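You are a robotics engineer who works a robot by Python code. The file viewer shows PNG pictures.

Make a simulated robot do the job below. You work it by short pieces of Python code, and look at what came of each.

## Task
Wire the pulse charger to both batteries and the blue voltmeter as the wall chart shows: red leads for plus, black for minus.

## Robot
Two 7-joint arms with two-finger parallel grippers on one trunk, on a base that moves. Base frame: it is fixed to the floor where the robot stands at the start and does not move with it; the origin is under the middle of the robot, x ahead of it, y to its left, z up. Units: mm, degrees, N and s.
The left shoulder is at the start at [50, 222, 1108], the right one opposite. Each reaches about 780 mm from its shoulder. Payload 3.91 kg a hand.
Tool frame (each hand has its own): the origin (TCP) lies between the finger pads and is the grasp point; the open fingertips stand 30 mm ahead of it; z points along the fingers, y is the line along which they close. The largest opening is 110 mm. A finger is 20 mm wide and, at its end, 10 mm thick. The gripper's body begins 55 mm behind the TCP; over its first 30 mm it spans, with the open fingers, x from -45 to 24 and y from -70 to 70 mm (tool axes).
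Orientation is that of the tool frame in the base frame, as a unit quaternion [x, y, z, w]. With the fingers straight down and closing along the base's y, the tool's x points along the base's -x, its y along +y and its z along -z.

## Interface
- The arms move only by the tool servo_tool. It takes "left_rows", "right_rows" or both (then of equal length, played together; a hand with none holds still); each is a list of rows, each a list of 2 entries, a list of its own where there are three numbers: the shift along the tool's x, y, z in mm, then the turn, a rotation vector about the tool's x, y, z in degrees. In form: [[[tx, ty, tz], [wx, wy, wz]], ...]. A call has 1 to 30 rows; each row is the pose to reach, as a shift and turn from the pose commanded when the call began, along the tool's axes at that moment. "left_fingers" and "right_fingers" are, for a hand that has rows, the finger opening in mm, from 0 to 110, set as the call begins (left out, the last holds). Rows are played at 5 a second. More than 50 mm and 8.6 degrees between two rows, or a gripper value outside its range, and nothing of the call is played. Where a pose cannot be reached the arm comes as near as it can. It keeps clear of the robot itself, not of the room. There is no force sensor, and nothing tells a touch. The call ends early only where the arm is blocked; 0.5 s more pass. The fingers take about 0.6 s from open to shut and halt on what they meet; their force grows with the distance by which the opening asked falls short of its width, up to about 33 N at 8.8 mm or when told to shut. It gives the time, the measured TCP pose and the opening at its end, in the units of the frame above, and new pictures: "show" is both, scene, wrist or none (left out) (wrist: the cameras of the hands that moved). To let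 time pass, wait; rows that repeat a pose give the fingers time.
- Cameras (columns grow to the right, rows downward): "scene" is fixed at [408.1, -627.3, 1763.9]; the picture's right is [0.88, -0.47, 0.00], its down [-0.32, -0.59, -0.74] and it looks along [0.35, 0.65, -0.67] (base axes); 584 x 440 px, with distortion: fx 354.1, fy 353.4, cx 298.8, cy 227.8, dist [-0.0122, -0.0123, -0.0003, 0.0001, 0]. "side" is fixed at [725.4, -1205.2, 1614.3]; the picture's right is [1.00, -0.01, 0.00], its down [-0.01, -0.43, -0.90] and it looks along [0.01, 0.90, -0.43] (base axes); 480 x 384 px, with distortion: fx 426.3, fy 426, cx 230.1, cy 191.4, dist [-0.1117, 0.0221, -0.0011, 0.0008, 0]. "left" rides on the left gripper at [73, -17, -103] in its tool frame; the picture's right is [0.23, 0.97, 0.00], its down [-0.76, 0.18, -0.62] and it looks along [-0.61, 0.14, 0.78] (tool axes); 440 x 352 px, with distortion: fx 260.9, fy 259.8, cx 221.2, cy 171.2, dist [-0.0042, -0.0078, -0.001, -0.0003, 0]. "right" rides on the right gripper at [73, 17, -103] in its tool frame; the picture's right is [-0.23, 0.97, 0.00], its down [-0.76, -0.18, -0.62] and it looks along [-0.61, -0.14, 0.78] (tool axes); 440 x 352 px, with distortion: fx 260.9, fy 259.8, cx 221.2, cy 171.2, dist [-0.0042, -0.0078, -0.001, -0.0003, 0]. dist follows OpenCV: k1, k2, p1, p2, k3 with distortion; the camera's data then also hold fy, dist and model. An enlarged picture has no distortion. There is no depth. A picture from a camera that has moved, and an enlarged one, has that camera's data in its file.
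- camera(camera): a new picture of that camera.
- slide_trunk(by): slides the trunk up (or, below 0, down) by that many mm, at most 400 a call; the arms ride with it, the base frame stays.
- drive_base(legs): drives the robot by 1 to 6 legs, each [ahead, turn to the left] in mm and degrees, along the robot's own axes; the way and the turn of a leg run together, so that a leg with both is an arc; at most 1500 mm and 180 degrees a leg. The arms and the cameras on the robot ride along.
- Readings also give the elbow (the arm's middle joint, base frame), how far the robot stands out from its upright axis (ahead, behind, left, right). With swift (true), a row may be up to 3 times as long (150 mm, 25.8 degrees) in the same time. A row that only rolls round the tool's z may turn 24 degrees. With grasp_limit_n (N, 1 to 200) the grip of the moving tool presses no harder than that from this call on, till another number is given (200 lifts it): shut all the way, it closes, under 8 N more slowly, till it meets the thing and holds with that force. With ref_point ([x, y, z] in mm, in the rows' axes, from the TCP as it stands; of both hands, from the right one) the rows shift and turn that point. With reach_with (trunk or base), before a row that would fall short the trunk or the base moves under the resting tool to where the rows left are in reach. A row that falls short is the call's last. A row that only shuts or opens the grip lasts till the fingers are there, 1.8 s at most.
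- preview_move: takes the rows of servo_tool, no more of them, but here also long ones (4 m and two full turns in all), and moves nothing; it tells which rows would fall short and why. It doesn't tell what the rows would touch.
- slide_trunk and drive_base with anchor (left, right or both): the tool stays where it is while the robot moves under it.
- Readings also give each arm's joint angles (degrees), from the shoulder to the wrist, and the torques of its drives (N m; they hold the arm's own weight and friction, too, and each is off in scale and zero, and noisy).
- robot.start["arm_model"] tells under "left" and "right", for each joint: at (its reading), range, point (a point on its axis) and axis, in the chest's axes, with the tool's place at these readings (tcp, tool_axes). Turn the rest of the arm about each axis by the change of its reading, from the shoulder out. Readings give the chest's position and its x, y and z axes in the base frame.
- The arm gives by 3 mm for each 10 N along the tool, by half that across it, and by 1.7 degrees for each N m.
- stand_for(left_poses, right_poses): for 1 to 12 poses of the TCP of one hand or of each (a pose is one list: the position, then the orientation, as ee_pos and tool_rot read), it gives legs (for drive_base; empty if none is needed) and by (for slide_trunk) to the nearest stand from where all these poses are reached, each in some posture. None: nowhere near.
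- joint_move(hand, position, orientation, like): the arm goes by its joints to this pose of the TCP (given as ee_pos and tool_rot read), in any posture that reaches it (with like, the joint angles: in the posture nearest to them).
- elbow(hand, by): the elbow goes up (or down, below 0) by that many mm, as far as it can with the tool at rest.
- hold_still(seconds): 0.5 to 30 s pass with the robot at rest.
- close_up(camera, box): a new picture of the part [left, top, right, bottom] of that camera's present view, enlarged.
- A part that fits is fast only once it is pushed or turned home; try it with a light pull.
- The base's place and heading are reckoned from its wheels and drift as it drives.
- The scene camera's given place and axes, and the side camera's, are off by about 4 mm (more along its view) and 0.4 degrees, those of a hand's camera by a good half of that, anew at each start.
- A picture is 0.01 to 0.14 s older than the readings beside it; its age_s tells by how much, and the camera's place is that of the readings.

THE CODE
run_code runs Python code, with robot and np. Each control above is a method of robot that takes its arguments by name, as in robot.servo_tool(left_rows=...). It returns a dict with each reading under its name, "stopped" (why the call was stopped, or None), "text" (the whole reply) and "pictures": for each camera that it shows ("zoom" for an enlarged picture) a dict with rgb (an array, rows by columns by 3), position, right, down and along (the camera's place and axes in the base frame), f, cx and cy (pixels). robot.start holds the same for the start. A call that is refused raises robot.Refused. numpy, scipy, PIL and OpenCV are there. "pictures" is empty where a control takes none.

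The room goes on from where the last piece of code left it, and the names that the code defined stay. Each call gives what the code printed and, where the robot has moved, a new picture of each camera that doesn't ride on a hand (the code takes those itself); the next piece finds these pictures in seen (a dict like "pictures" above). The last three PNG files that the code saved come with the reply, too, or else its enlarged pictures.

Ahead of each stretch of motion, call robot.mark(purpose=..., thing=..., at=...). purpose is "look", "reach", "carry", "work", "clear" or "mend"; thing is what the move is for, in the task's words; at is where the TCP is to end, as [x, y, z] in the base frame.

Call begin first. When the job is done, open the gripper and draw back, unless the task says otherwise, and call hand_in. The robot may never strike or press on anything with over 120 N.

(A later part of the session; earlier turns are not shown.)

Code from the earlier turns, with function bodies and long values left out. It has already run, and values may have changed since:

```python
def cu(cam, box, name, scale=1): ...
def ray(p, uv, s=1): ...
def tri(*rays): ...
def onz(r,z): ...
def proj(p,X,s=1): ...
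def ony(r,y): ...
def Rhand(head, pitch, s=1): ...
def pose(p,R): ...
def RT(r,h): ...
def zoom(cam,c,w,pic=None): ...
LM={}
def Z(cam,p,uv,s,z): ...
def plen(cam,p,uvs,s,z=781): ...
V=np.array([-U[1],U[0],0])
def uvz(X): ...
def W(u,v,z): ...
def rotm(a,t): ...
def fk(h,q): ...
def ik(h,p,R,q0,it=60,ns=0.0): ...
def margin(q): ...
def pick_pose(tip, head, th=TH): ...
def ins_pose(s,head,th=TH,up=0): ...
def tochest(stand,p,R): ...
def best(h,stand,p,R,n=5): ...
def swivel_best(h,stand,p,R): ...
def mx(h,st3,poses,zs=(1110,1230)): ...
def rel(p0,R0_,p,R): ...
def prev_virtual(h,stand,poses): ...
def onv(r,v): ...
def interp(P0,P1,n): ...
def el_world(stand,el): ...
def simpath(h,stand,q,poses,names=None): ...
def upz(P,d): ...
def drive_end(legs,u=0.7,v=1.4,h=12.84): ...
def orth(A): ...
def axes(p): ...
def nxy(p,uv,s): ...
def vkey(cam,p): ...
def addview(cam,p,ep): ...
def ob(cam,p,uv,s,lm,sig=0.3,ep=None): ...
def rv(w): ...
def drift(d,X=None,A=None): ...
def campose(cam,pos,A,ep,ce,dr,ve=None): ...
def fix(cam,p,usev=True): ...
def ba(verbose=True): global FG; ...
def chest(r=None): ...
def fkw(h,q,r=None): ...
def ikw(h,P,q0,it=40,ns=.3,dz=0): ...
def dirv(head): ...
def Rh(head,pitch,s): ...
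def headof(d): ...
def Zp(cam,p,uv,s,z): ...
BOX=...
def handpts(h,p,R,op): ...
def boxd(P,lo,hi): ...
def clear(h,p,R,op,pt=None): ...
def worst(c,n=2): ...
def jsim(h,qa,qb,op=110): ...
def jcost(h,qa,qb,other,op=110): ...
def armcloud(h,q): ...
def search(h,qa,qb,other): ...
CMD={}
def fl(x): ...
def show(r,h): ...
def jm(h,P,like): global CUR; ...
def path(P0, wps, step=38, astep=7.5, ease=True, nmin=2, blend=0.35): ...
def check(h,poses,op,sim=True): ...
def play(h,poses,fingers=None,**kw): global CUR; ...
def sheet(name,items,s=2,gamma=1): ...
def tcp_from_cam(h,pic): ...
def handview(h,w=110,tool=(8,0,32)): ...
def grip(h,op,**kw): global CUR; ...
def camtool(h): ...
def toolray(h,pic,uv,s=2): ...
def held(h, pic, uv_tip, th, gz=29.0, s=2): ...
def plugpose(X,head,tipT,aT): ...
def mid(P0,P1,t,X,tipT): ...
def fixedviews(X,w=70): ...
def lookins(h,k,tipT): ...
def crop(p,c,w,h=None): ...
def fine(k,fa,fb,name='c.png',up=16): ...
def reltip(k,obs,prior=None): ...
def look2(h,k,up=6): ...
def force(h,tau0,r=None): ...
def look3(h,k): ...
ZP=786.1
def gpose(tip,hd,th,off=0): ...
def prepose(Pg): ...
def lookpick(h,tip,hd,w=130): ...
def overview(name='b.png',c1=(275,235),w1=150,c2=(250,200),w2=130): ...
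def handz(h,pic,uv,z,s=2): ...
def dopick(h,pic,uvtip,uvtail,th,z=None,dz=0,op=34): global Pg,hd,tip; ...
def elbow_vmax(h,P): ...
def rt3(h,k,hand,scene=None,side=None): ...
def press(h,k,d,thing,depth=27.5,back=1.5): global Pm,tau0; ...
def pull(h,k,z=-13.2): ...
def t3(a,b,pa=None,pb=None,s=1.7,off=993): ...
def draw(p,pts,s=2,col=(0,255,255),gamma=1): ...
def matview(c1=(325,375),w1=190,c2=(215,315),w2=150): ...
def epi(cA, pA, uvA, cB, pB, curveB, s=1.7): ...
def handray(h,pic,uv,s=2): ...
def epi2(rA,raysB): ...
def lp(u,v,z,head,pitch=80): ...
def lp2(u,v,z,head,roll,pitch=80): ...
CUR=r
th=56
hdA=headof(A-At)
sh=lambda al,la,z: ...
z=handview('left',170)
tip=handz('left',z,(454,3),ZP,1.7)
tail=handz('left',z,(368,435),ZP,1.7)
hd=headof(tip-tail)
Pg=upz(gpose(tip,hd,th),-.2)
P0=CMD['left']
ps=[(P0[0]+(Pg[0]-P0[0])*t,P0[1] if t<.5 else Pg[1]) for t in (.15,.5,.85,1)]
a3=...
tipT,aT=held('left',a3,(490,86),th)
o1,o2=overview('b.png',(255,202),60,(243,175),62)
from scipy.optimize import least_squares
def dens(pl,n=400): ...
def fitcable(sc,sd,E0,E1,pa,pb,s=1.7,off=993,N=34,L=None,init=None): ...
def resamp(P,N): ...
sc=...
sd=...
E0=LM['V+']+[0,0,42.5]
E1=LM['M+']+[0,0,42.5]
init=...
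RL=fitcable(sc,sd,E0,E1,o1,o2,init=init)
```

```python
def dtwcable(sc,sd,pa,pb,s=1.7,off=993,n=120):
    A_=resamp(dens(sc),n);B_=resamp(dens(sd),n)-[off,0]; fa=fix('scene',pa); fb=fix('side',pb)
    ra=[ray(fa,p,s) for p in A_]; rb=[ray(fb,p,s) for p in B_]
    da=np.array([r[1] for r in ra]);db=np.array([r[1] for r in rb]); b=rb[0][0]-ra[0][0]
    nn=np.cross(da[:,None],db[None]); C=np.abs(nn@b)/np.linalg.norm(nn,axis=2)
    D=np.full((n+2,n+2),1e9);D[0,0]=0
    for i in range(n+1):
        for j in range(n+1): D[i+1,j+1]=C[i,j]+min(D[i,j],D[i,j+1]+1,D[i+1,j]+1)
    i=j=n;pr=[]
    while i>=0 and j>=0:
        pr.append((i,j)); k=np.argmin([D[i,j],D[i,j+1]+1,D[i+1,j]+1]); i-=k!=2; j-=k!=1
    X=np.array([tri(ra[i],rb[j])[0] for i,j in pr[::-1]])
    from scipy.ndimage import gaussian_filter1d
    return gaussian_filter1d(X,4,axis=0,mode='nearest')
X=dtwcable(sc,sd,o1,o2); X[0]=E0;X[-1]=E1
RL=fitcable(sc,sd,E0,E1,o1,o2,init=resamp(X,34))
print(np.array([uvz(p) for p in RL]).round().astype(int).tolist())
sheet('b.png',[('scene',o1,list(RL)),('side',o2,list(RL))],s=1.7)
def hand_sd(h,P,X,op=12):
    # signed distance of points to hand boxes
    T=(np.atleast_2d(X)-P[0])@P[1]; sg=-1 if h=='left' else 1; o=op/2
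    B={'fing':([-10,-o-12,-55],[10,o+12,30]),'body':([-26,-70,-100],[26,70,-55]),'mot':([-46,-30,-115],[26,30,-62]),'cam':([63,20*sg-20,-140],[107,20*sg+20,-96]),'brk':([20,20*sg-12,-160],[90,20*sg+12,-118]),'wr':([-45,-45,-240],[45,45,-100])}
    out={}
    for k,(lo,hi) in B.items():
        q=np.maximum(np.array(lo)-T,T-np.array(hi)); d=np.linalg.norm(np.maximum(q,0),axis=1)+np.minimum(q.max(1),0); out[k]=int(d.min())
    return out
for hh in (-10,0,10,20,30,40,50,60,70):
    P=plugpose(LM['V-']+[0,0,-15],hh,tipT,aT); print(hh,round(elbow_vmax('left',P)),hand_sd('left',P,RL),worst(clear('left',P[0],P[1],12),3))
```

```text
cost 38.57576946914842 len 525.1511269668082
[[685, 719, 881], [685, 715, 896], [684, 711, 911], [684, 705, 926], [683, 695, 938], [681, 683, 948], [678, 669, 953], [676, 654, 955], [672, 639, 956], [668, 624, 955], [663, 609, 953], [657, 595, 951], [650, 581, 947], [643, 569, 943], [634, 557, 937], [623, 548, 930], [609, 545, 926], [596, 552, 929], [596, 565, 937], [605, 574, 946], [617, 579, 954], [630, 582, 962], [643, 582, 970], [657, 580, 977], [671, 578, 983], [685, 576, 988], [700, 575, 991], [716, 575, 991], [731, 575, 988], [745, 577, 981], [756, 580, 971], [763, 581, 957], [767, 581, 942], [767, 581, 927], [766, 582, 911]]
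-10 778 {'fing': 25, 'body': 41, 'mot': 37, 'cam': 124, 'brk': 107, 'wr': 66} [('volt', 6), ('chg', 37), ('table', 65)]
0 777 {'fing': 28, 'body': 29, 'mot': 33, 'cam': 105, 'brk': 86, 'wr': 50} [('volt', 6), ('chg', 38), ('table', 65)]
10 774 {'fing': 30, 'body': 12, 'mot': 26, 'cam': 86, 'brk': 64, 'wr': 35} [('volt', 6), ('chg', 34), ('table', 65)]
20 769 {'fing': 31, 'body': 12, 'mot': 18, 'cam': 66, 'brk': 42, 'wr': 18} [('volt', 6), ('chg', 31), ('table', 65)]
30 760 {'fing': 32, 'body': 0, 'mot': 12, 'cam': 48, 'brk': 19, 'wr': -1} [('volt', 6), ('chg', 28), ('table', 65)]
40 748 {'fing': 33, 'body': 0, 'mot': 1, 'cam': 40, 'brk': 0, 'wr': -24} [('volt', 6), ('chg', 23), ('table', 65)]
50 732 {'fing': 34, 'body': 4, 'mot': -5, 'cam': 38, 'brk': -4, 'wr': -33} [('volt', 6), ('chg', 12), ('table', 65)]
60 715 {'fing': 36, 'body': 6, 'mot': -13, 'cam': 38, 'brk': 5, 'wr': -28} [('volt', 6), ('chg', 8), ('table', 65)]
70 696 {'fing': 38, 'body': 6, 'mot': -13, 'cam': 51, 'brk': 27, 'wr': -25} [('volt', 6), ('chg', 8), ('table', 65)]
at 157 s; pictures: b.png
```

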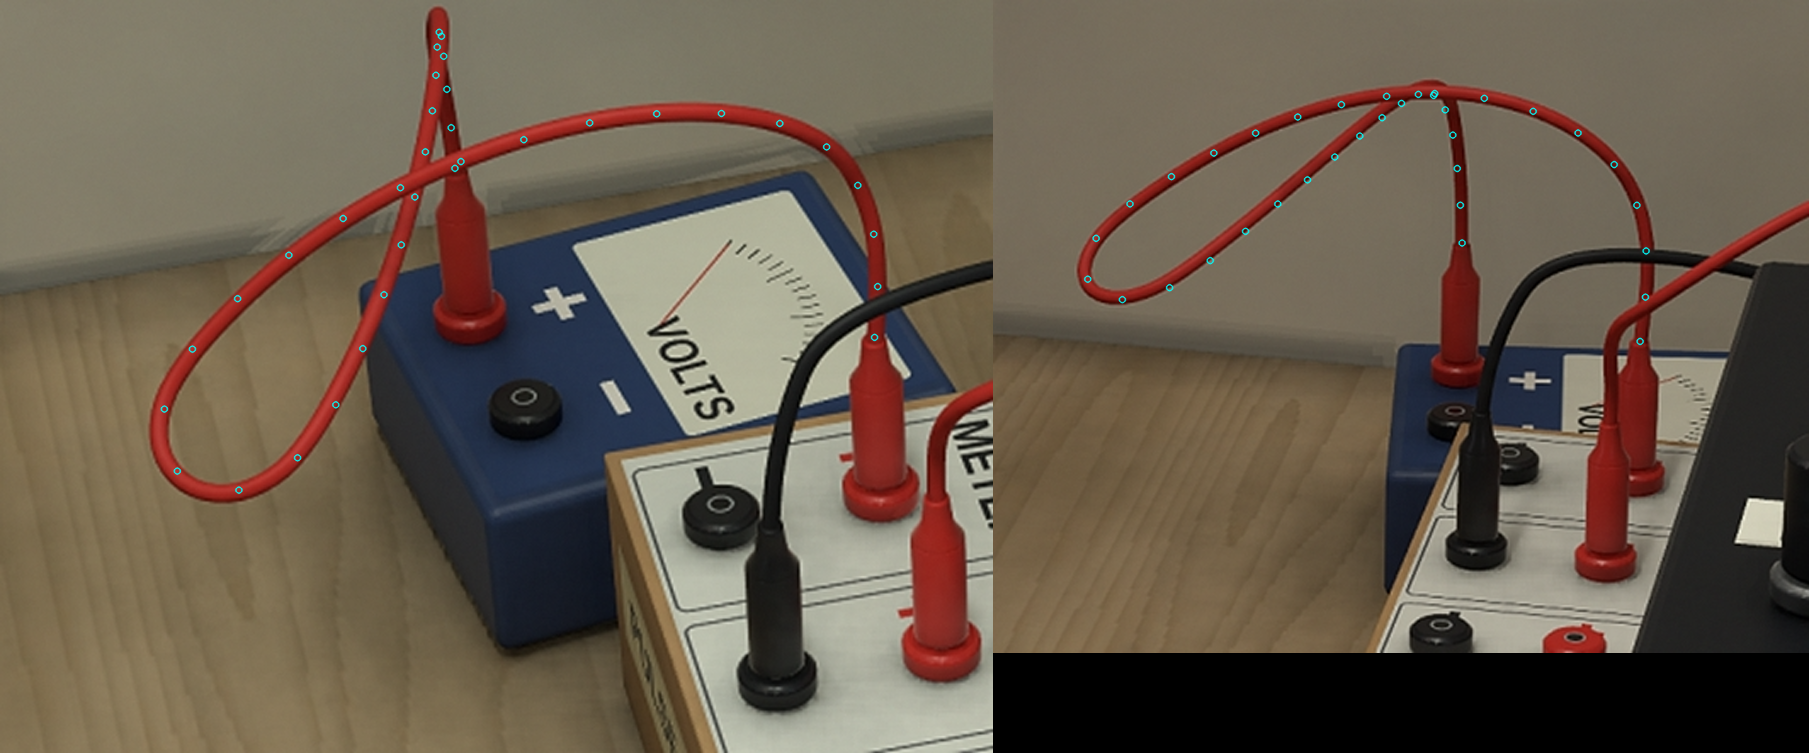

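```python
def simpath(h,ps,cab=None,every=1):
    q=np.array(CUR[h+'_joint angles'],float)
    for i,P in enumerate(ps):
        q,e,pt=ikw(h,P,q,10,.15)
        if i%every==0 or i==len(ps)-1:
            s=hand_sd(h,P,cab) if cab is not None else {}
            print(i,q.round().astype(int).tolist(),round(e,1),'tip',uvz(P[0]+P[1]@tipT).round().astype(int).tolist(),'el',uvz(pt[3]).round().astype(int).tolist(),round(elbow_vmax(h,P)),worst(s,2) if s else '',worst(clear(h,P[0],P[1],12,pt),2))
P0=CMD['left']; Ph=plugpose(LM['V-']+[0,0,12],24,tipT,aT)
P3=plugpose(W(560,470,880),58,tipT,aT)
wps=[upz(P0,35),mid(P0,P3,.45,W(560,230,880),tipT),P3,plugpose(W(575,640,862),48,tipT,aT),plugpose(W(635,690,854),28,tipT,aT),Ph]
ps=path(P0,wps); simpath('left',ps,RL); check('left',ps,12)
print([k for k in CUR.keys()]); print(CUR['text'])
```

```text
0 [23, -13, -63, 97, 28, -86, 161] 0.0 tip [554, 67, 806] el [370, 430, 869] 502 [('wr', 275), ('mot', 333)] [('table', 20), ('bat', 211)]
1 [25, -15, -60, 101, 27, -97, 160] 0.0 tip [554, 90, 829] el [383, 424, 877] 507 [('wr', 289), ('mot', 320)] [('table', 46), ('bat', 210)]
2 [29, -15, -60, 102, 27, -106, 158] 0.0 tip [555, 116, 838] el [398, 426, 886] 511 [('wr', 298), ('mot', 309)] [('table', 59), ('bat', 209)]
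3 [34, -14, -61, 104, 29, -113, 158] 0.0 tip [555, 142, 847] el [417, 434, 898] 514 [('wr', 299), ('mot', 301)] [('table', 64), ('bat', 209)]
4 [42, -12, -64, 105, 37, -115, 161] 10.5 tip [557, 169, 857] el [448, 455, 923] 517 [('mot', 293), ('wr', 294)] [('table', 83), ('chg', 197)]
5 [54, -8, -70, 106, 49, -115, 167] 10.0 tip [558, 197, 867] el [484, 482, 965] 519 [('mot', 281), ('wr', 290)] [('table', 99), ('chg', 176)]
6 [65, -5, -76, 107, 59, -115, 170] 2.5 tip [559, 225, 875] el [507, 504, 1009] 522 [('mot', 270), ('wr', 286)] [('table', 110), ('chg', 178)]
7 [73, -2, -82, 109, 65, -114, 171] 0.0 tip [559, 256, 878] el [519, 520, 1047] 527 [('mot', 257), ('fing', 264)] [('table', 114), ('chg', 186)]
8 [81, 0, -88, 111, 70, -112, 172] 0.0 tip [559, 288, 877] el [525, 533, 1083] 534 [('fing', 235), ('mot', 241)] [('table', 114), ('chg', 167)]
9 [88, 1, -95, 114, 74, -110, 171] 0.0 tip [558, 320, 876] el [527, 541, 1117] 542 [('fing', 206), ('mot', 225)] [('table', 114), ('chg', 151)]
10 [94, 2, -102, 116, 76, -108, 171] 0.0 tip [558, 352, 875] el [526, 544, 1147] 552 [('fing', 178), ('mot', 209)] [('table', 114), ('chg', 139)]
11 [100, 2, -108, 119, 77, -107, 170] 0.0 tip [558, 385, 876] el [523, 544, 1173] 563 [('fing', 151), ('mot', 194)] [('table', 116), ('chg', 131)]
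12 [104, 1, -115, 122, 77, -106, 169] 0.0 tip [559, 417, 877] el [520, 541, 1193] 576 [('fing', 124), ('mot', 179)] [('table', 117), ('chg', 130)]
13 [107, 1, -121, 125, 75, -106, 169] 0.0 tip [560, 450, 878] el [517, 539, 1207] 593 [('fing', 98), ('body', 162)] [('table', 119), ('chg', 130)]
14 [109, 4, -127, 129, 69, -105, 168] 0.0 tip [562, 489, 878] el [511, 557, 1213] 627 [('fing', 66), ('body', 134)] [('table', 118), ('chg', 129)]
15 [109, 12, -131, 133, 61, -104, 164] 0.0 tip [565, 525, 874] el [498, 595, 1211] 666 [('fing', 37), ('body', 104)] [('table', 115), ('chg', 125)]
16 [108, 22, -134, 136, 50, -104, 158] 0.0 tip [568, 561, 870] el [476, 642, 1203] 702 [('fing', 21), ('body', 76)] [('table', 111), ('chg', 121)]
17 [107, 33, -136, 138, 39, -102, 148] 0.0 tip [571, 597, 867] el [441, 690, 1188] 733 [('fing', 28), ('body', 50)] [('wall', 85), ('table', 108)]
18 [105, 46, -137, 138, 26, -97, 136] 0.0 tip [579, 632, 863] el [391, 733, 1170] 756 [('body', 25), ('fing', 40)] [('wall', 41), ('volt', 92)]
19 [102, 59, -134, 135, 16, -86, 121] 0.0 tip [598, 659, 859] el [336, 762, 1150] 770 [('body', 4), ('mot', 42)] [('wall', 12), ('volt', 73)]
20 [98, 67, -128, 131, 12, -74, 109] 0.0 tip [621, 677, 856] el [300, 773, 1135] 776 [('body', 7), ('mot', 47)] [('wall', 1), ('volt', 55)]
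21 [94, 67, -122, 124, 12, -63, 102] 0.0 tip [656, 683, 853] el [298, 774, 1127] 775 [('body', 3), ('wr', 32)] [('wall', 1), ('volt', 36)]
22 [90, 64, -117, 119, 13, -60, 99] 0.0 tip [681, 677, 852] el [314, 770, 1121] 771 [('body', -5), ('wr', 16)] [('wall', 5), ('volt', 33)]
23 [87, 63, -113, 117, 14, -60, 97] 0.0 tip [692, 674, 851] el [319, 768, 1115] 769 [('body', -4), ('wr', 11)] [('wall', 6), ('volt', 33)]
n 24 clear [('wall', 1), ('table', 20), ('volt', 33), ('chg', 35)] margin 0 e 10.5 q [87.0, 63.0, -113.0, 117.0, 14.0, -60.0, 97.0] | every row is in reach
['stopped', 'text', 'clock', 'left_ee_pos', 'left_tool_rot', 'left_opening', 'left_joint angles', 'left_joint torques', 'left_elbow', 'right_ee_pos', 'right_tool_rot', 'right_opening', 'right_joint angles', 'right_joint torques', 'right_elbow', "left joints allow a turn about the tool's z of", 'trunk travel left (down, up)', 'robot x, y, heading', 'stands out', 'chest position', 'chest axes', 'pictures']
clock: 157.3
left_ee_pos: [553.0, -11.7, 810.8]
left_tool_rot: [-0.675, 0.677, -0.207, -0.207]
left_opening: 11.2
left_joint angles: [25.6, -9.7, -66.6, 95.6, 30.9, -80.7, 164.3]
left_joint torques: [7.95, -6.44, 1.97, 6.07, 0.27, 0.28, -0.08]
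left_elbow: [470.8, 354.5, 872.3]
right_ee_pos: [635.8, -262.0, 963.4]
right_tool_rot: [0.533, 0.794, 0.162, -0.243]
right_opening: 25.7
right_joint angles: [47.1, 83.6, -43.3, 80.3, 116.6, -107.2, 69.2]
right_joint torques: [6.59, 8.19, 4.98, 1.46, 0.56, -0.04, -0.17]
right_elbow: [392.3, -319.3, 1106.5]
left joints allow a turn about the tool's z of: [360.0, 0.0]
trunk travel left (down, up): [-371.0, 111.0]
robot x, y, heading: [292.6, 197.1, 1.1]
stands out: [421.0, 293.0, 293.0, 612.0]
chest position: [290.0, 195.1, 1129.3]
chest axes: [[0.9998, 0.0183, 0.0002], [-0.0183, 0.9998, -0.0002], [-0.0002, 0.0002, 1.0]]
at 157 s; pictures: scene, side
```

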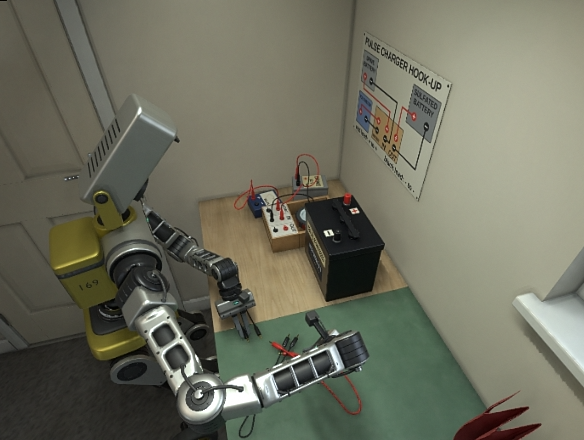

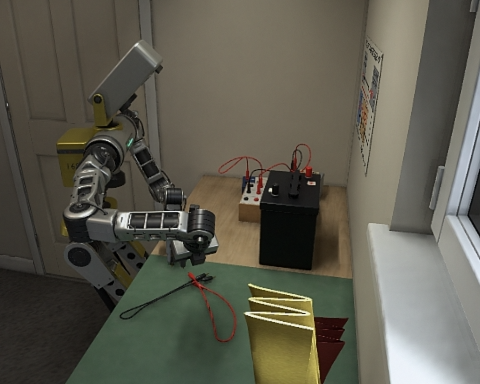

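```python
save=list(CUR['chest position'])
for dz,hh in ((90,26),(90,32)):
    CUR['chest position']=[save[0],save[1],save[2]+dz]
    P0=upz(CMD['left'],dz); Ph=plugpose(LM['V-']+[0,0,12],hh,tipT,aT)
    P3=plugpose(W(565,540,872),52,tipT,aT)
    wps=[mid(P0,P3,.4,W(575,290,885),tipT),P3,plugpose(W(582,645,860),45,tipT,aT),plugpose(W(640,686,854),hh+5,tipT,aT),Ph]
    ps=path(P0,wps); print(dz,hh); simpath('left',ps,RL,2)
CUR['chest position']=save
```

```text
90 26
0 [24, -10, -63, 98, 28, -87, 159] 0.0 tip [555, 88, 876] el [372, 445, 957] 512 [('wr', 300), ('mot', 321)] [('table', 92), ('bat', 209)]
2 [27, -6, -60, 104, 28, -102, 152] 0.0 tip [562, 167, 879] el [384, 472, 961] 548 [('wr', 275), ('mot', 277)] [('table', 101), ('bat', 202)]
4 [34, 2, -61, 110, 30, -111, 147] 0.0 tip [570, 248, 882] el [407, 517, 978] 581 [('mot', 227), ('wr', 238)] [('table', 112), ('chg', 180)]
6 [44, 11, -69, 114, 34, -115, 145] 0.4 tip [573, 320, 881] el [429, 569, 1010] 604 [('mot', 188), ('fing', 197)] [('table', 116), ('chg', 134)]
8 [54, 18, -83, 118, 37, -115, 147] 1.4 tip [569, 381, 875] el [447, 610, 1053] 618 [('fing', 144), ('mot', 160)] [('table', 112), ('chg', 118)]
10 [64, 23, -97, 122, 36, -115, 147] 1.0 tip [567, 442, 872] el [457, 637, 1094] 637 [('fing', 94), ('mot', 135)] [('table', 111), ('chg', 119)]
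12 [72, 26, -112, 124, 30, -115, 146] 4.5 tip [565, 503, 871] el [460, 654, 1125] 661 [('fing', 51), ('body', 110)] [('table', 112), ('wall', 121)]
14 [74, 37, -122, 127, 16, -110, 138] 0.0 tip [571, 576, 868] el [426, 698, 1142] 708 [('fing', 22), ('body', 64)] [('wall', 76), ('table', 109)]
16 [73, 54, -120, 125, 3, -91, 125] 0.0 tip [592, 645, 860] el [353, 749, 1155] 751 [('body', 12), ('mot', 38)] [('wall', 26), ('volt', 78)]
18 [72, 60, -113, 113, -1, -65, 112] 0.0 tip [655, 679, 853] el [325, 760, 1160] 761 [('body', -3), ('wr', 25)] [('wall', 14), ('volt', 36)]
20 [69, 57, -107, 107, 1, -59, 106] 0.0 tip [692, 674, 851] el [337, 754, 1149] 754 [('body', -4), ('wr', 6)] [('wall', 21), ('volt', 33)]
90 32
0 [24, -10, -63, 98, 28, -87, 159] 0.0 tip [555, 88, 876] el [372, 445, 957] 512 [('wr', 300), ('mot', 321)] [('table', 92), ('bat', 209)]
2 [27, -6, -60, 104, 28, -102, 152] 0.0 tip [562, 167, 879] el [384, 472, 961] 548 [('wr', 275), ('mot', 277)] [('table', 101), ('bat', 202)]
4 [34, 2, -61, 110, 30, -111, 147] 0.0 tip [570, 248, 882] el [407, 517, 978] 581 [('mot', 227), ('wr', 238)] [('table', 112), ('chg', 180)]
6 [44, 11, -69, 114, 34, -115, 145] 0.4 tip [573, 320, 881] el [429, 569, 1010] 604 [('mot', 188), ('fing', 198)] [('table', 116), ('chg', 134)]
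8 [54, 18, -83, 118, 37, -115, 147] 1.4 tip [569, 381, 875] el [447, 610, 1053] 618 [('fing', 144), ('mot', 160)] [('table', 112), ('chg', 118)]
10 [64, 23, -97, 122, 36, -115, 147] 1.0 tip [567, 442, 872] el [457, 637, 1094] 637 [('fing', 94), ('mot', 135)] [('table', 111), ('chg', 119)]
12 [72, 26, -112, 124, 30, -115, 146] 4.5 tip [565, 503, 871] el [460, 654, 1125] 661 [('fing', 51), ('body', 110)] [('table', 112), ('wall', 121)]
14 [74, 36, -122, 127, 16, -110, 138] 0.0 tip [571, 576, 868] el [426, 698, 1142] 708 [('fing', 22), ('body', 65)] [('wall', 77), ('table', 109)]
16 [73, 53, -120, 124, 4, -92, 125] 0.0 tip [592, 645, 860] el [356, 747, 1154] 749 [('body', 11), ('mot', 36)] [('wall', 28), ('volt', 78)]
18 [71, 57, -112, 113, 2, -72, 114] 0.0 tip [655, 679, 853] el [339, 754, 1155] 755 [('body', -10), ('wr', 14)] [('wall', 20), ('volt', 36)]
20 [68, 54, -106, 106, 3, -66, 108] 0.0 tip [692, 674, 851] el [351, 747, 1144] 747 [('body', -13), ('wr', -6)] [('wall', 28), ('chg', 31)]
at 157 s; pictures: none, as the robot has not moved
```

```python
import types
def trunk(by):
    global CUR
    r=robot.slide_trunk(by=by); CUR=r
    for h in CMD: CMD[h]=upz(CMD[h],by); show(r,h)
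    return r
hh=28
Ph=plugpose(LM['V-']+[0,0,12],hh,tipT,aT)
robot.mark(purpose='carry',thing='black lead to the voltmeter minus',at=fl(Ph[0]))
trunk(90)
P0=CMD['left']; P3=plugpose(W(568,540,872),50,tipT,aT)
wps=[mid(P0,P3,.4,W(580,290,885),tipT),P3,plugpose(W(585,645,860),45,tipT,aT),plugpose(W(640,684,854),hh+7,tipT,aT),Ph]
ps=path(P0,wps); simpath('left',ps,RL,2)
if check('left',ps,12): play('left',ps[:16])
print(CUR['stands out'],CUR['left_elbow'],CUR['robot x, y, heading'])
o1,o2=overview('b.png',(255,235),160,(225,195),150)
```

```text
right t=159.0 stop=None uvz=[ 679.7 -114.3 1054.6] open=25.7 q=[46, 84, -42, 80, 116, -107, 69] el=[ 454. -227. 1196.] chestz=1219.7 err=[-0.3  0.7 -0.4] rerr=[-0.09  0.06  0.13]
left t=159.0 stop=None uvz=[542.6 111.9 897.8] open=11.2 q=[26, -10, -67, 96, 31, -80, 165] el=[381. 446. 961.] chestz=1219.7 err=[-1.1  1.2 -2.1] rerr=[0.31 0.02 0.09]
0 [24, -10, -63, 97, 29, -86, 160] 0.0 tip [556, 87, 876] el [373, 446, 958] 512 [('wr', 300), ('mot', 321)] [('table', 92), ('bat', 209)]
2 [28, -6, -60, 104, 28, -101, 151] 0.0 tip [564, 166, 879] el [386, 473, 963] 548 [('wr', 275), ('mot', 276)] [('table', 101), ('bat', 200)]
4 [35, 2, -61, 109, 31, -110, 146] 0.0 tip [574, 247, 882] el [409, 518, 980] 581 [('mot', 227), ('wr', 238)] [('table', 112), ('chg', 178)]
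6 [44, 11, -69, 113, 34, -114, 144] 0.0 tip [578, 318, 881] el [429, 569, 1011] 604 [('mot', 187), ('fing', 198)] [('table', 116), ('chg', 131)]
8 [53, 18, -81, 118, 35, -115, 144] 0.0 tip [574, 379, 875] el [443, 609, 1048] 619 [('fing', 144), ('mot', 159)] [('table', 112), ('chg', 114)]
10 [62, 23, -95, 121, 33, -115, 143] 0.0 tip [571, 440, 872] el [451, 638, 1086] 638 [('fing', 94), ('mot', 133)] [('table', 111), ('chg', 115)]
12 [69, 27, -109, 124, 27, -115, 142] 3.3 tip [569, 500, 871] el [451, 658, 1115] 662 [('fing', 52), ('body', 109)] [('table', 112), ('wall', 116)]
14 [72, 37, -119, 126, 13, -110, 135] 0.0 tip [573, 572, 868] el [419, 700, 1133] 707 [('fing', 20), ('body', 66)] [('wall', 74), ('table', 109)]
16 [71, 53, -117, 124, 4, -92, 124] 0.0 tip [592, 642, 860] el [353, 746, 1148] 748 [('body', 12), ('mot', 35)] [('wall', 28), ('volt', 78)]
18 [70, 58, -111, 113, 1, -69, 112] 0.0 tip [654, 678, 853] el [331, 757, 1154] 757 [('body', -10), ('wr', 18)] [('wall', 18), ('volt', 36)]
20 [68, 56, -106, 106, 1, -61, 106] 0.0 tip [692, 674, 851] el [340, 751, 1145] 751 [('body', -7), ('wr', 2)] [('wall', 23), ('chg', 33)]
n 21 clear [('wall', 18), ('chg', 33), ('volt', 33), ('table', 92)] margin 0 e 3.3 q [68.0, 56.0, -106.0, 106.0, 1.0, -61.0, 106.0] | every row is in reach
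left t=162.6 stop=None uvz=[561.9 590.7 908.6] open=11.2 q=[77, 44, -124, 126, 11, -101, 134] el=[ 398.  720. 1155.] chestz=1219.8 err=[-0.8 -0.1 -1.1] rerr=[-0.19 -0.13  0.23]
["left joints allow a turn about the tool's z of: [320.0, -120.0]"]
[429.0, 293.0, 486.0, 612.0] [548.4, 613.8, 1154.6] [292.6, 197.1, 1.1]
at 163 s; pictures: scene, side, b.png
```

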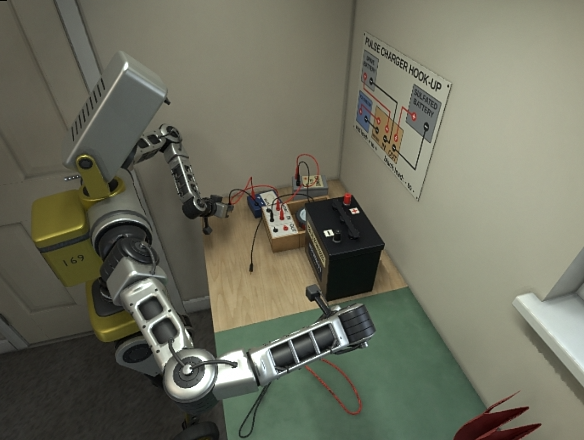

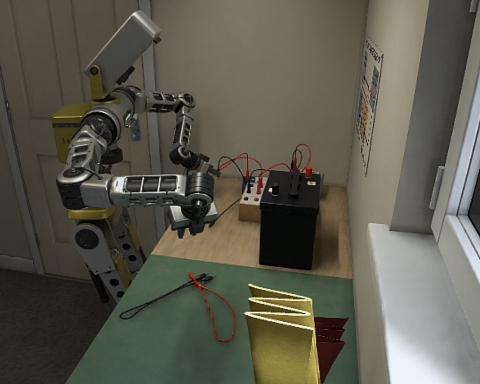

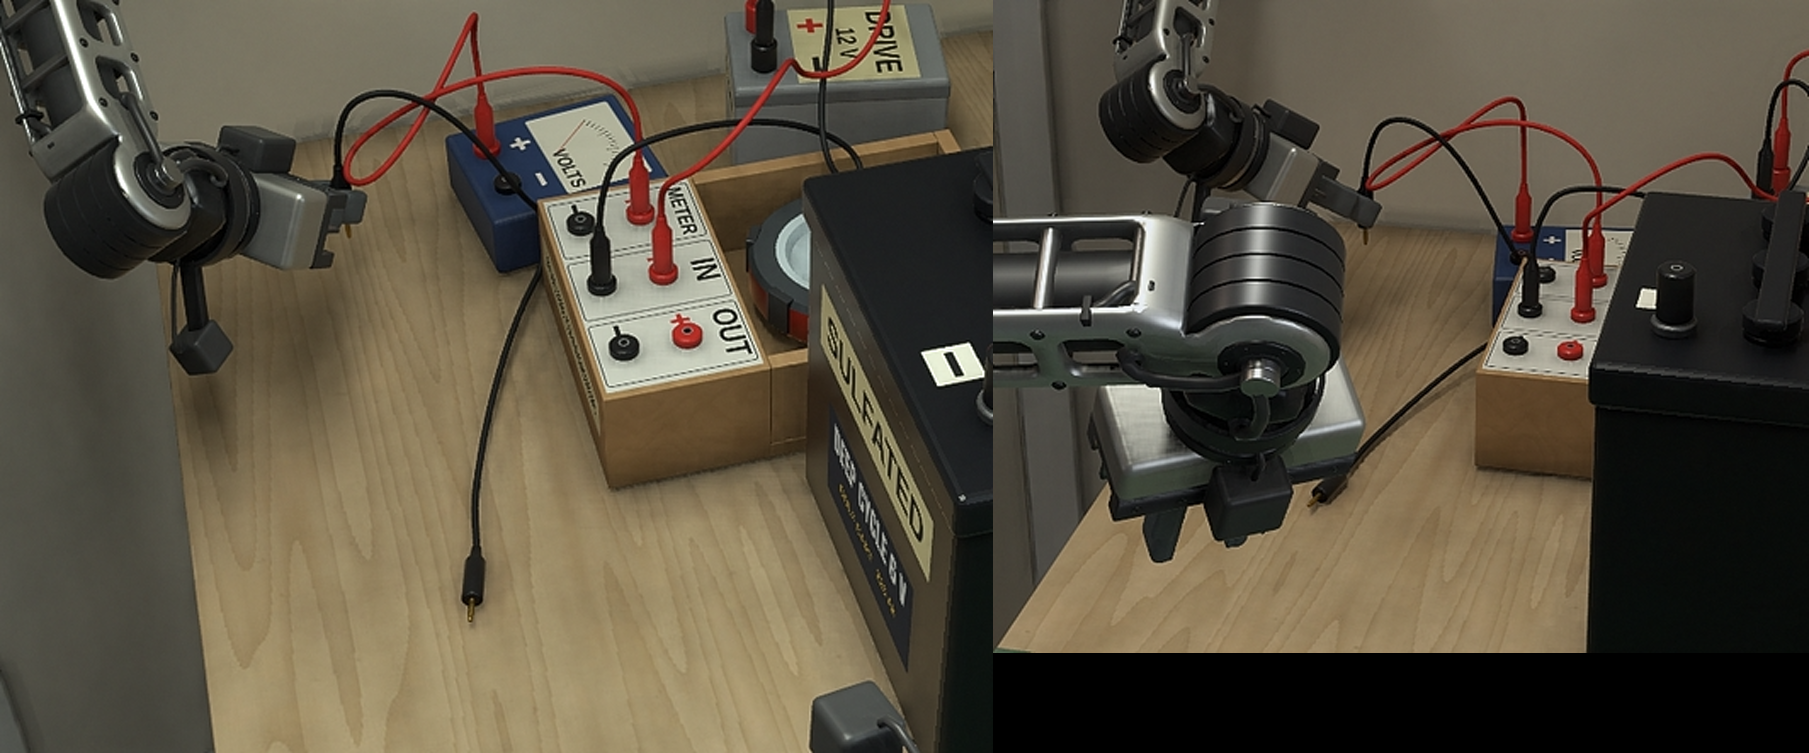

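```python
o1,o2=overview('b.png',(245,203),64,(238,175),62)
Lh=robot.camera(camera='left')['pictures']['left']; z2=zoom('scene',(185,300),80)
sheet('a.png',[('left',Lh,[LM['V-']]),('scene',z2,[W(u,835,0) for u in (300,400,500,600)])],s=1.7,gamma=.7)
```

```text
at 163 s; pictures: b.png, a.png
```

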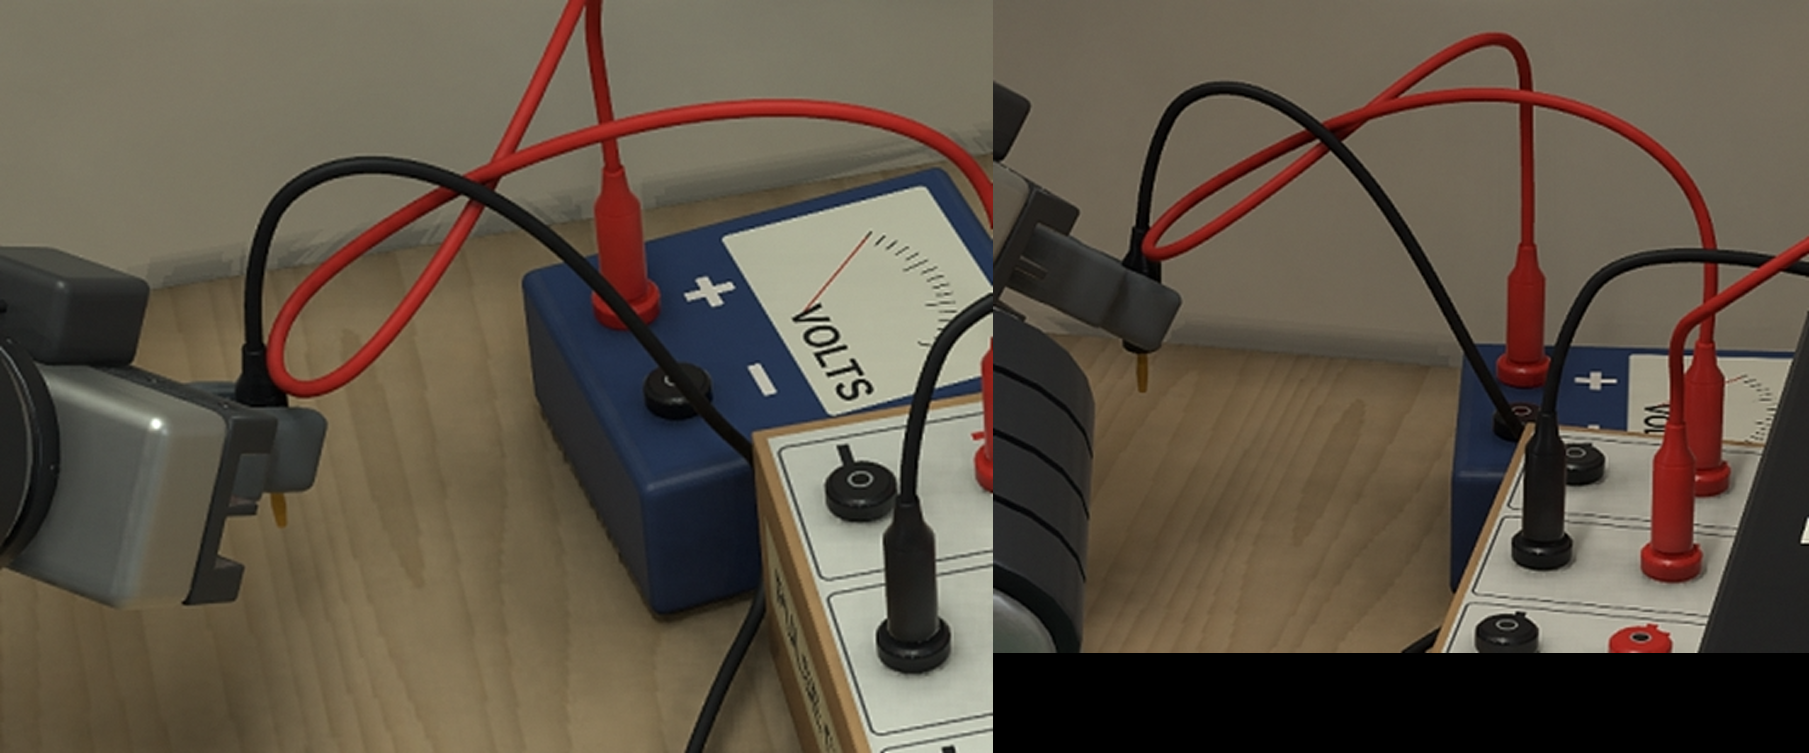

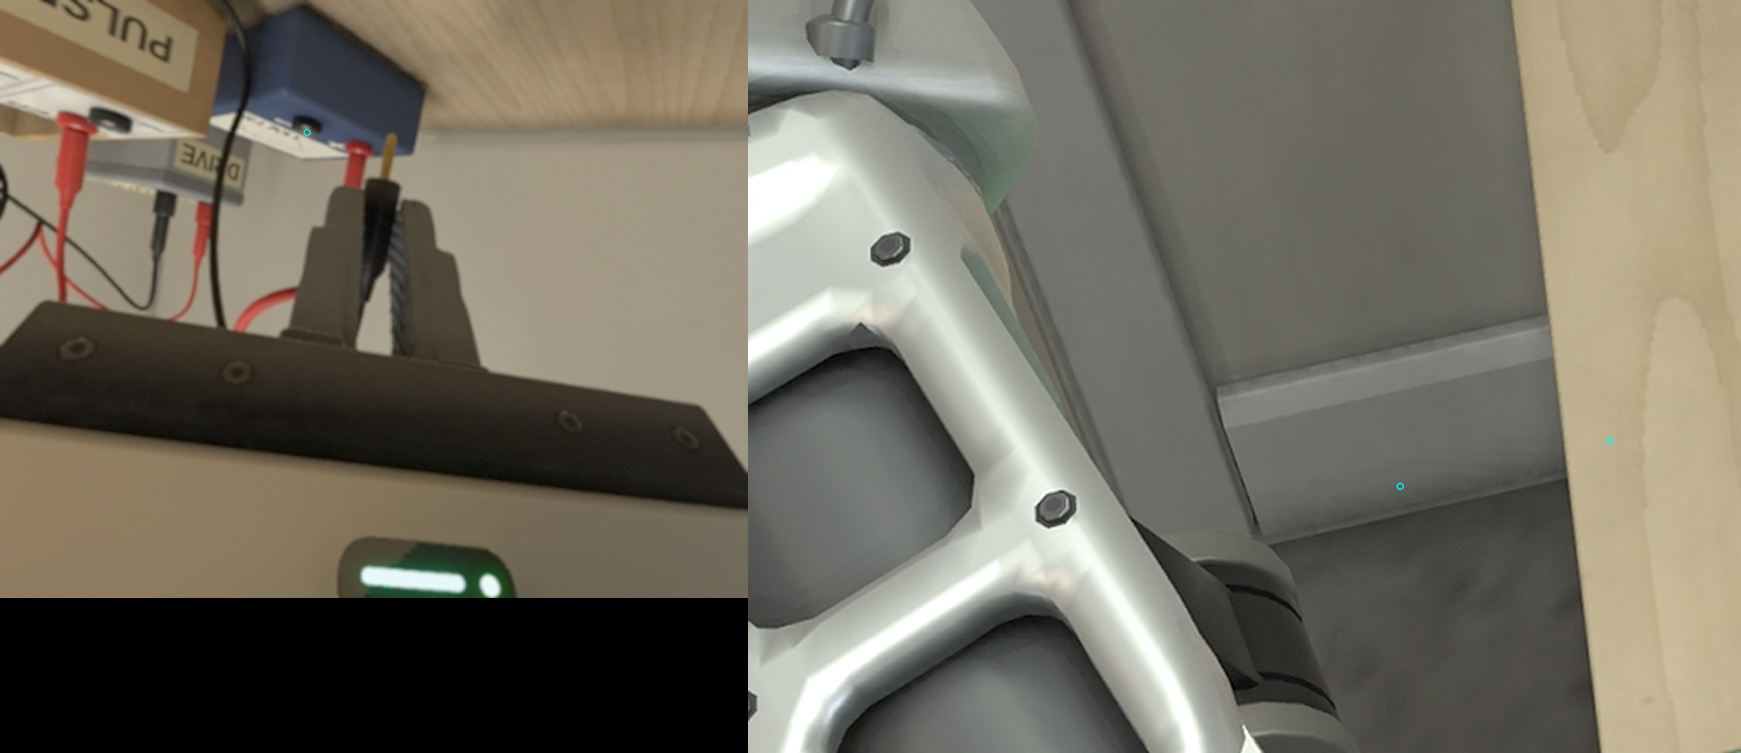

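```python
z1=zoom('side',(155,115),110); z2=zoom('scene',(150,170),140)
pts=[W(u,815,z) for u in (250,300,350,400,450) for z in (1000,1100,1200)]
sheet('a.png',[('side',z1,pts),('scene',z2,pts)],s=1.7,gamma=.7)
print(CUR['left_joint torques'])
```

```text
[12.66, 0.25, 3.35, 3.13, -0.65, -0.53, -0.03]
at 163 s; pictures: a.png
```

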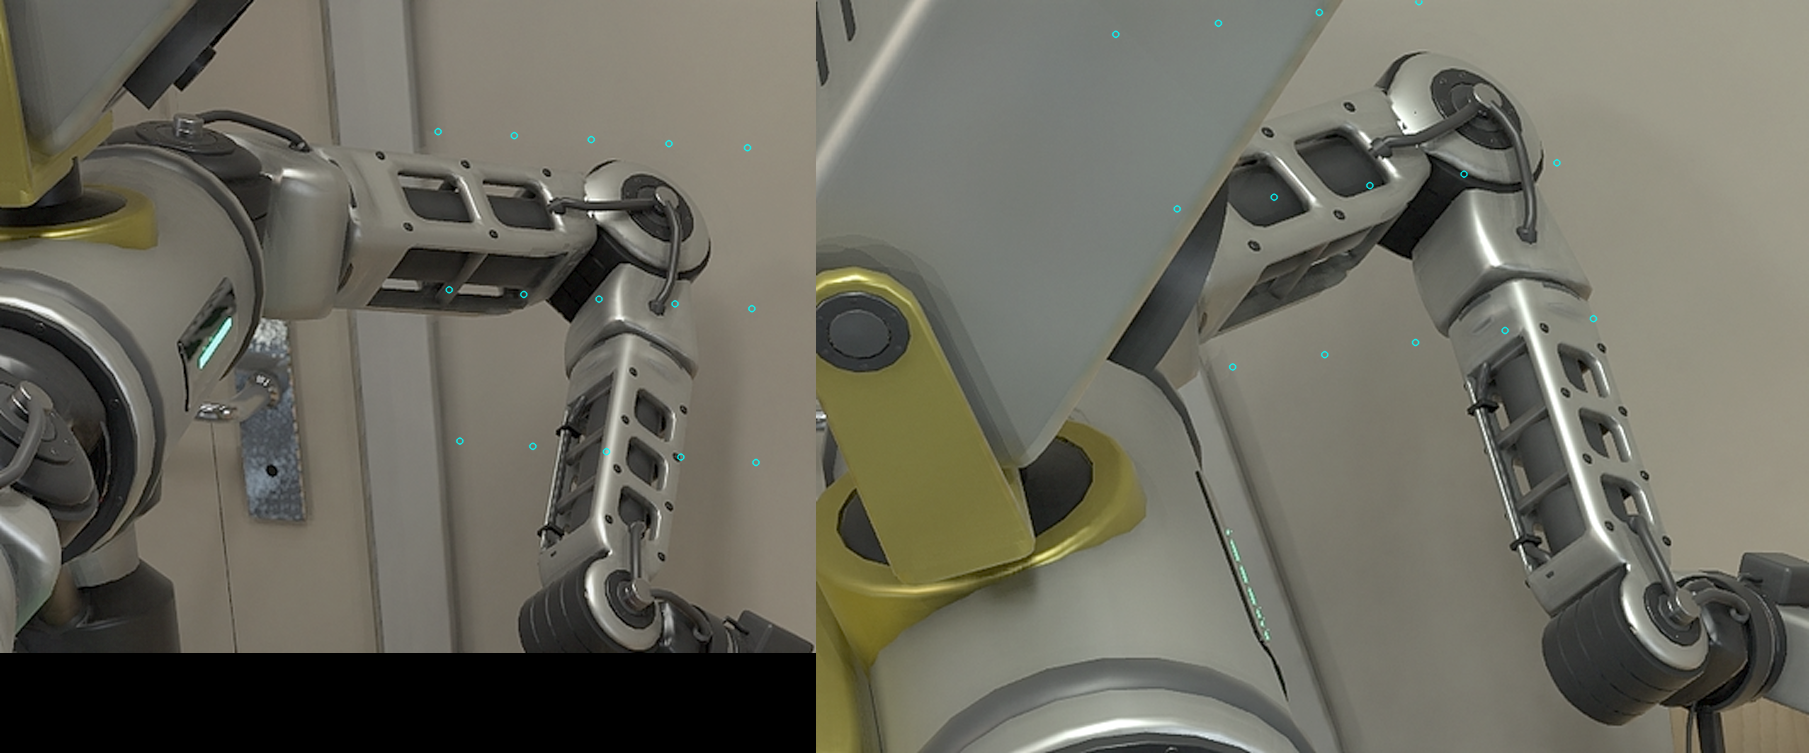

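```python
def elext(h,ps):
    q=np.array(CUR[h+'_joint angles'],float); out=[]
    for P in ps:
        q,e,pt=ikw(h,P,q,10,.15); _,_,ax,_=fk(h,q); nv=abs((chest()[1]@ax[3])@V); out.append(round(float(pt[3]@V+70*nv+50*np.sqrt(1-nv*nv))))
    return out
Ph=plugpose(LM['V-']+[0,0,12],31,tipT,aT)
ps=path(CMD['left'],[plugpose(W(600,655,860),43,tipT,aT),plugpose(W(650,678,855),35,tipT,aT),Ph],step=28)
print(elext('left',ps))
if max(elext('left',ps))<815 and check('left',ps,12): play('left',ps)
print(CUR['stands out'])
hz,ca,cb=look2('left','V-',10)
o1,o2=overview('b.png',(255,210),100,(240,180),100)
```

```text
[796, 804, 808, 808, 805, 800, 798]
n 7 clear [('wall', 20), ('chg', 31), ('volt', 33), ('table', 92)] margin 16 e 0.0 q [66.0, 54.0, -104.0, 106.0, 2.0, -65.0, 106.0] | every row is in reach
left t=164.4 stop=None uvz=[669.4 663.  897.1] open=11.2 q=[80, 51, -122, 106, 4, -64, 117] el=[ 371.  743. 1177.] chestz=1221.4 err=[-1.9  1.3  0.6] rerr=[ 0.23 -0.    0.08]
["left joints allow a turn about the tool's z of: [300.0, -160.0]"]
[550.0, 293.0, 515.0, 612.0]
Traceback (most recent call last):
  File "code35", line 8, in look2
    z=zoom(h,(proj(fix(h,Lh),T)+proj(fix(h,Lh),LM[k]))/2,74 if up<10 else 100); fa,fb=fixedviews(LM[k]+[0,0,up],70)
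                                                                                      ~~~~~~~~~~^^^^^^^^^^^^^^^^^^^
  File "code32", line 5, in fixedviews
    return zoom('scene',proj(fix('scene',sc),X),w*584/480),zoom('side',proj(fix('side',sd),X),w)
                             ~~~^^^^^^^^^^^^
  File "code19", line 42, in fix
    A=axes(p); ve=None
  File "code19", line 4, in axes
    def axes(p): return orth(np.column_stack([p['right'],p['down'],p['along']]).astype(float))
                                              ~^^^^^^^^^
TypeError: list indices must be integers or slices, not str
at 164 s; pictures: scene, side, 444_zoom.png
```

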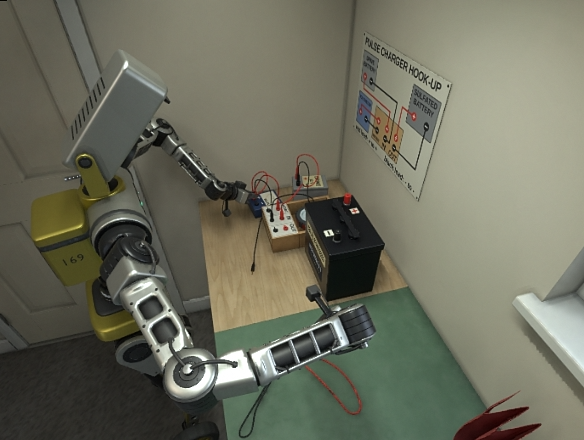

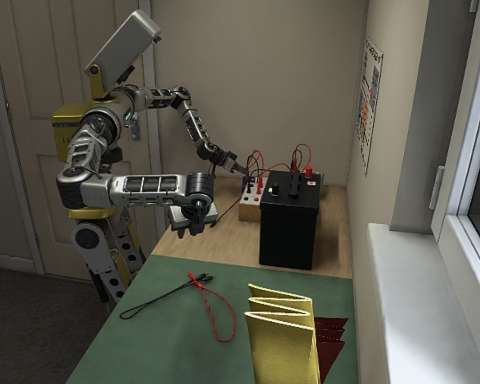

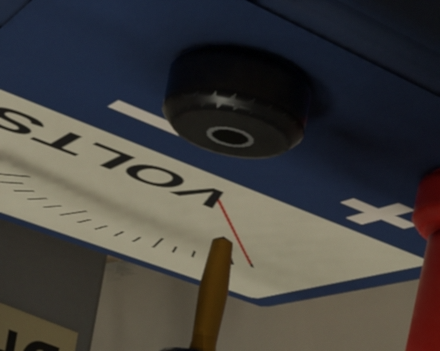

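```python
sc=robot.camera(camera='scene')['pictures']['scene']; sd=robot.camera(camera='side')['pictures']['side']
import dis
used=set()
for k_,v_ in list(globals().items()):
    if isinstance(v_,types.FunctionType) and v_.__globals__ is globals():
        def walk(c):
            for i in dis.get_instructions(c):
                if i.opname=='LOAD_GLOBAL': used.add(i.argval)
            for cc in c.co_consts:
                if isinstance(cc,types.CodeType): walk(cc)
        walk(v_.__code__)
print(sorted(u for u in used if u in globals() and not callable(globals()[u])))
hz,ca,cb=look2('left','V-',10)
o1,o2=overview('b.png',(255,205),80,(240,175),80)
```

```text
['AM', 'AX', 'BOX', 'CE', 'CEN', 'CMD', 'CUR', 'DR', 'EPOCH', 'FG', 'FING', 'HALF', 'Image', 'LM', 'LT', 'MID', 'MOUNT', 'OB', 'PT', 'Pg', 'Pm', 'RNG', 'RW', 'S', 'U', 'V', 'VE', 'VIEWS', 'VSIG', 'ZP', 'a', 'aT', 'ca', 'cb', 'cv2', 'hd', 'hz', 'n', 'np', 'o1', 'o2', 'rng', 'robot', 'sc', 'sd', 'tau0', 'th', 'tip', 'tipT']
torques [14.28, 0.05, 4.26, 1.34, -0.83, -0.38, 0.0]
at 164 s; pictures: a.png, b.png
```

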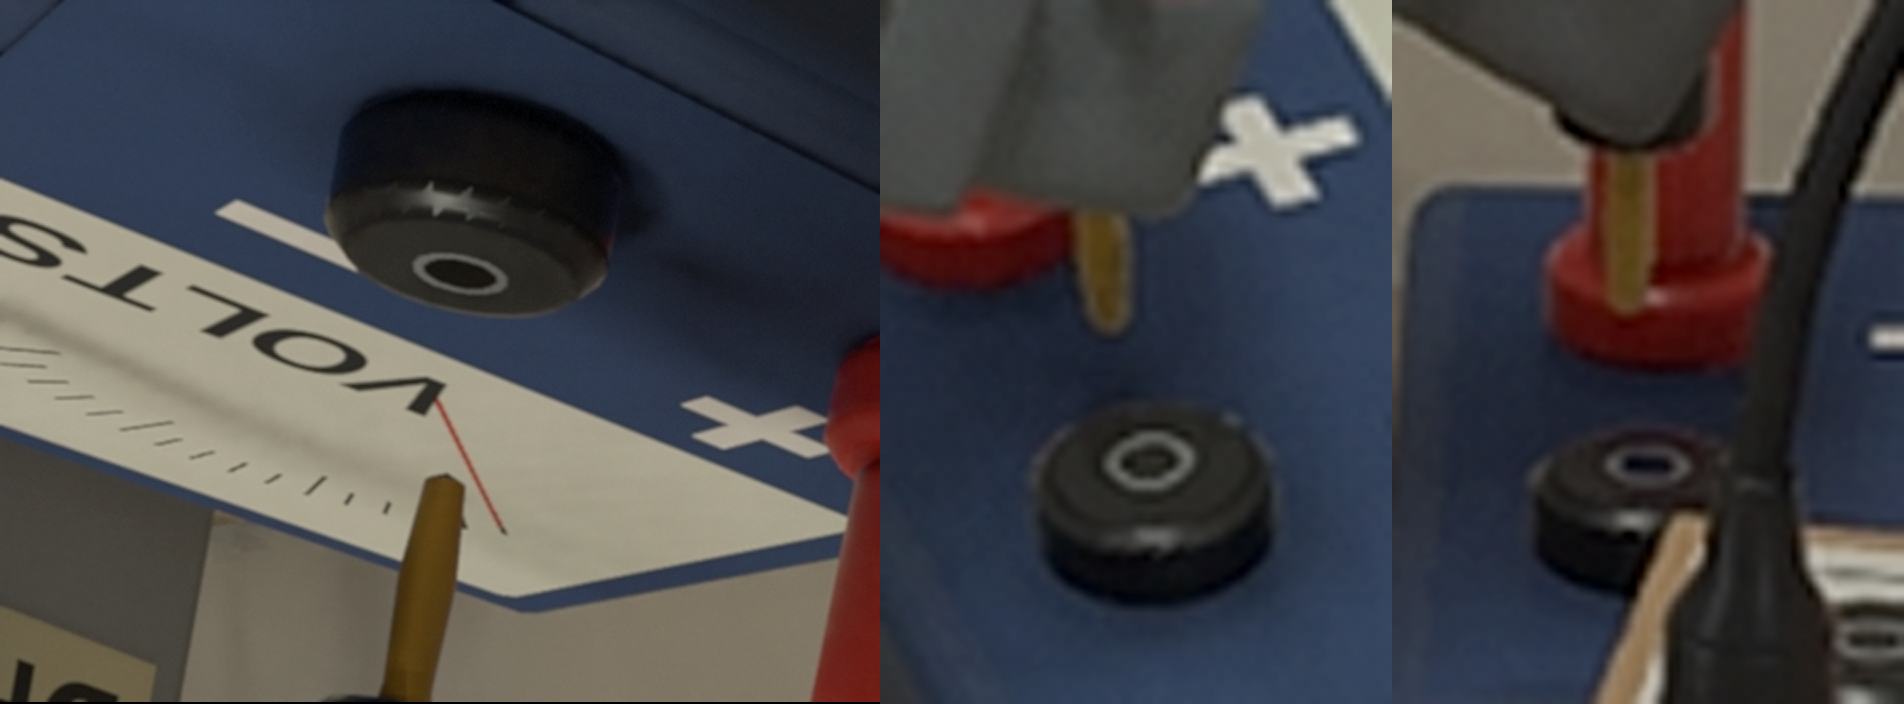

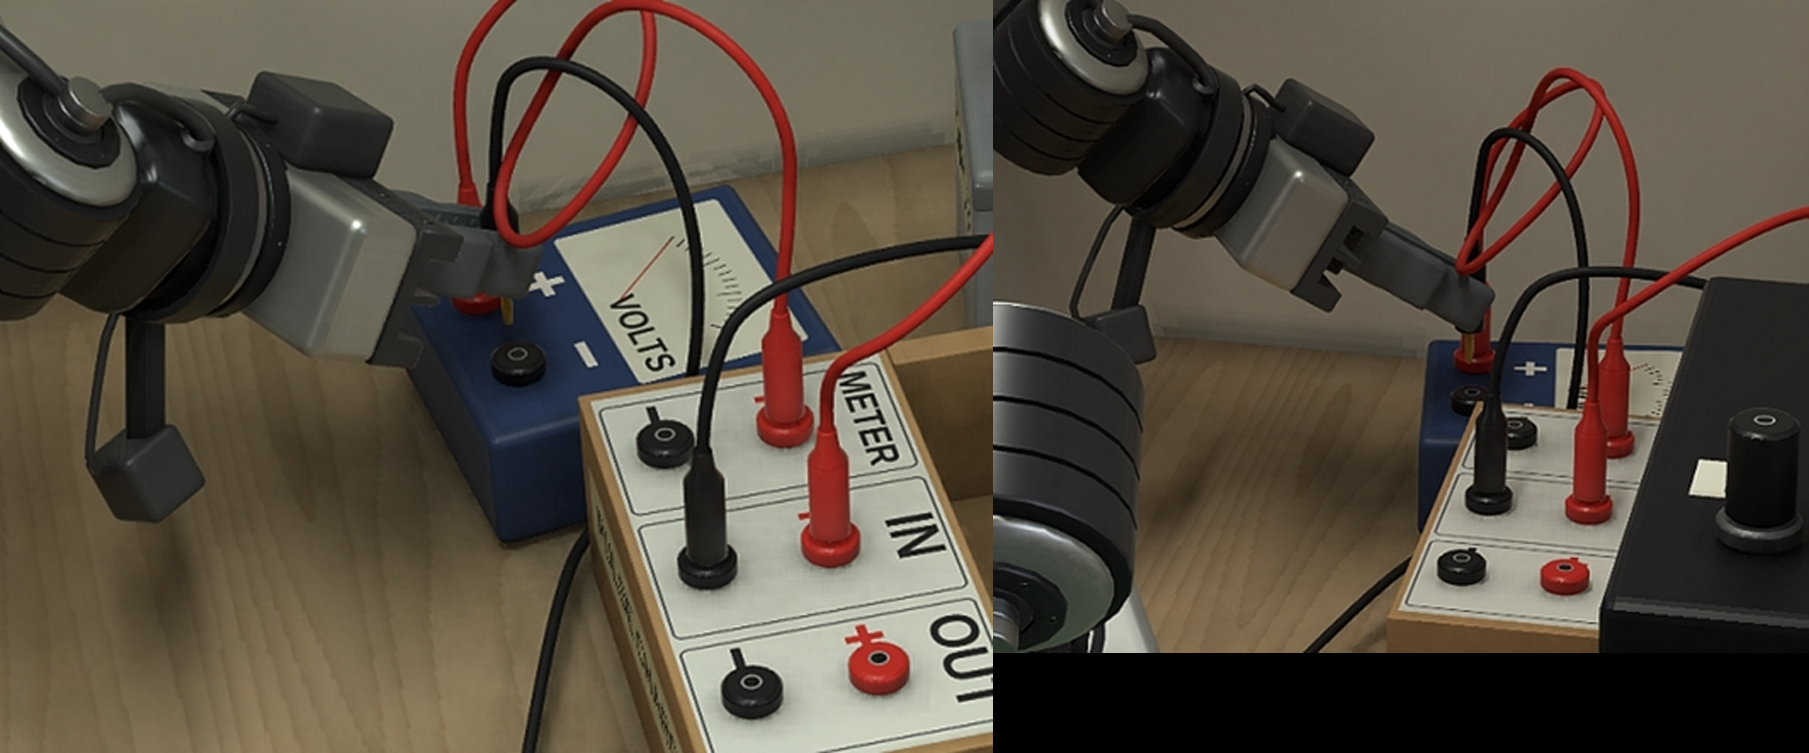

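```python
d=rt3('left','V-',((444,478),(460,274)),((1111,327),(1149,461)),((1627,309),(1648,464)))
if np.linalg.norm(d[:2])<4:
    press('left','V-',d,'black lead, voltmeter minus',depth=27.5)
    hz=look3('left','V-')
```

```text
by kinematics [ 0.  0. 12.] tipT now [24.23 -0.36 45.35]
tip-socket uvz [-1.91  0.31 13.44] res [0.14, 0.18, 0.19]
left t=166.8 stop=None uvz=[671.7 660.8 868.7] open=11.2 q=[76, 48, -123, 101, 0, -64, 122] el=[ 383.  733. 1159.] chestz=1217.1 err=[-0.2  0.1 13.2] rerr=[ 0.98 -1.36  0.43]
["left joints allow a turn about the tool's z of: [310.0, -160.0]"]
F [-5.29  0.82 25.02]
at 167 s; pictures: scene, side, a.png
```

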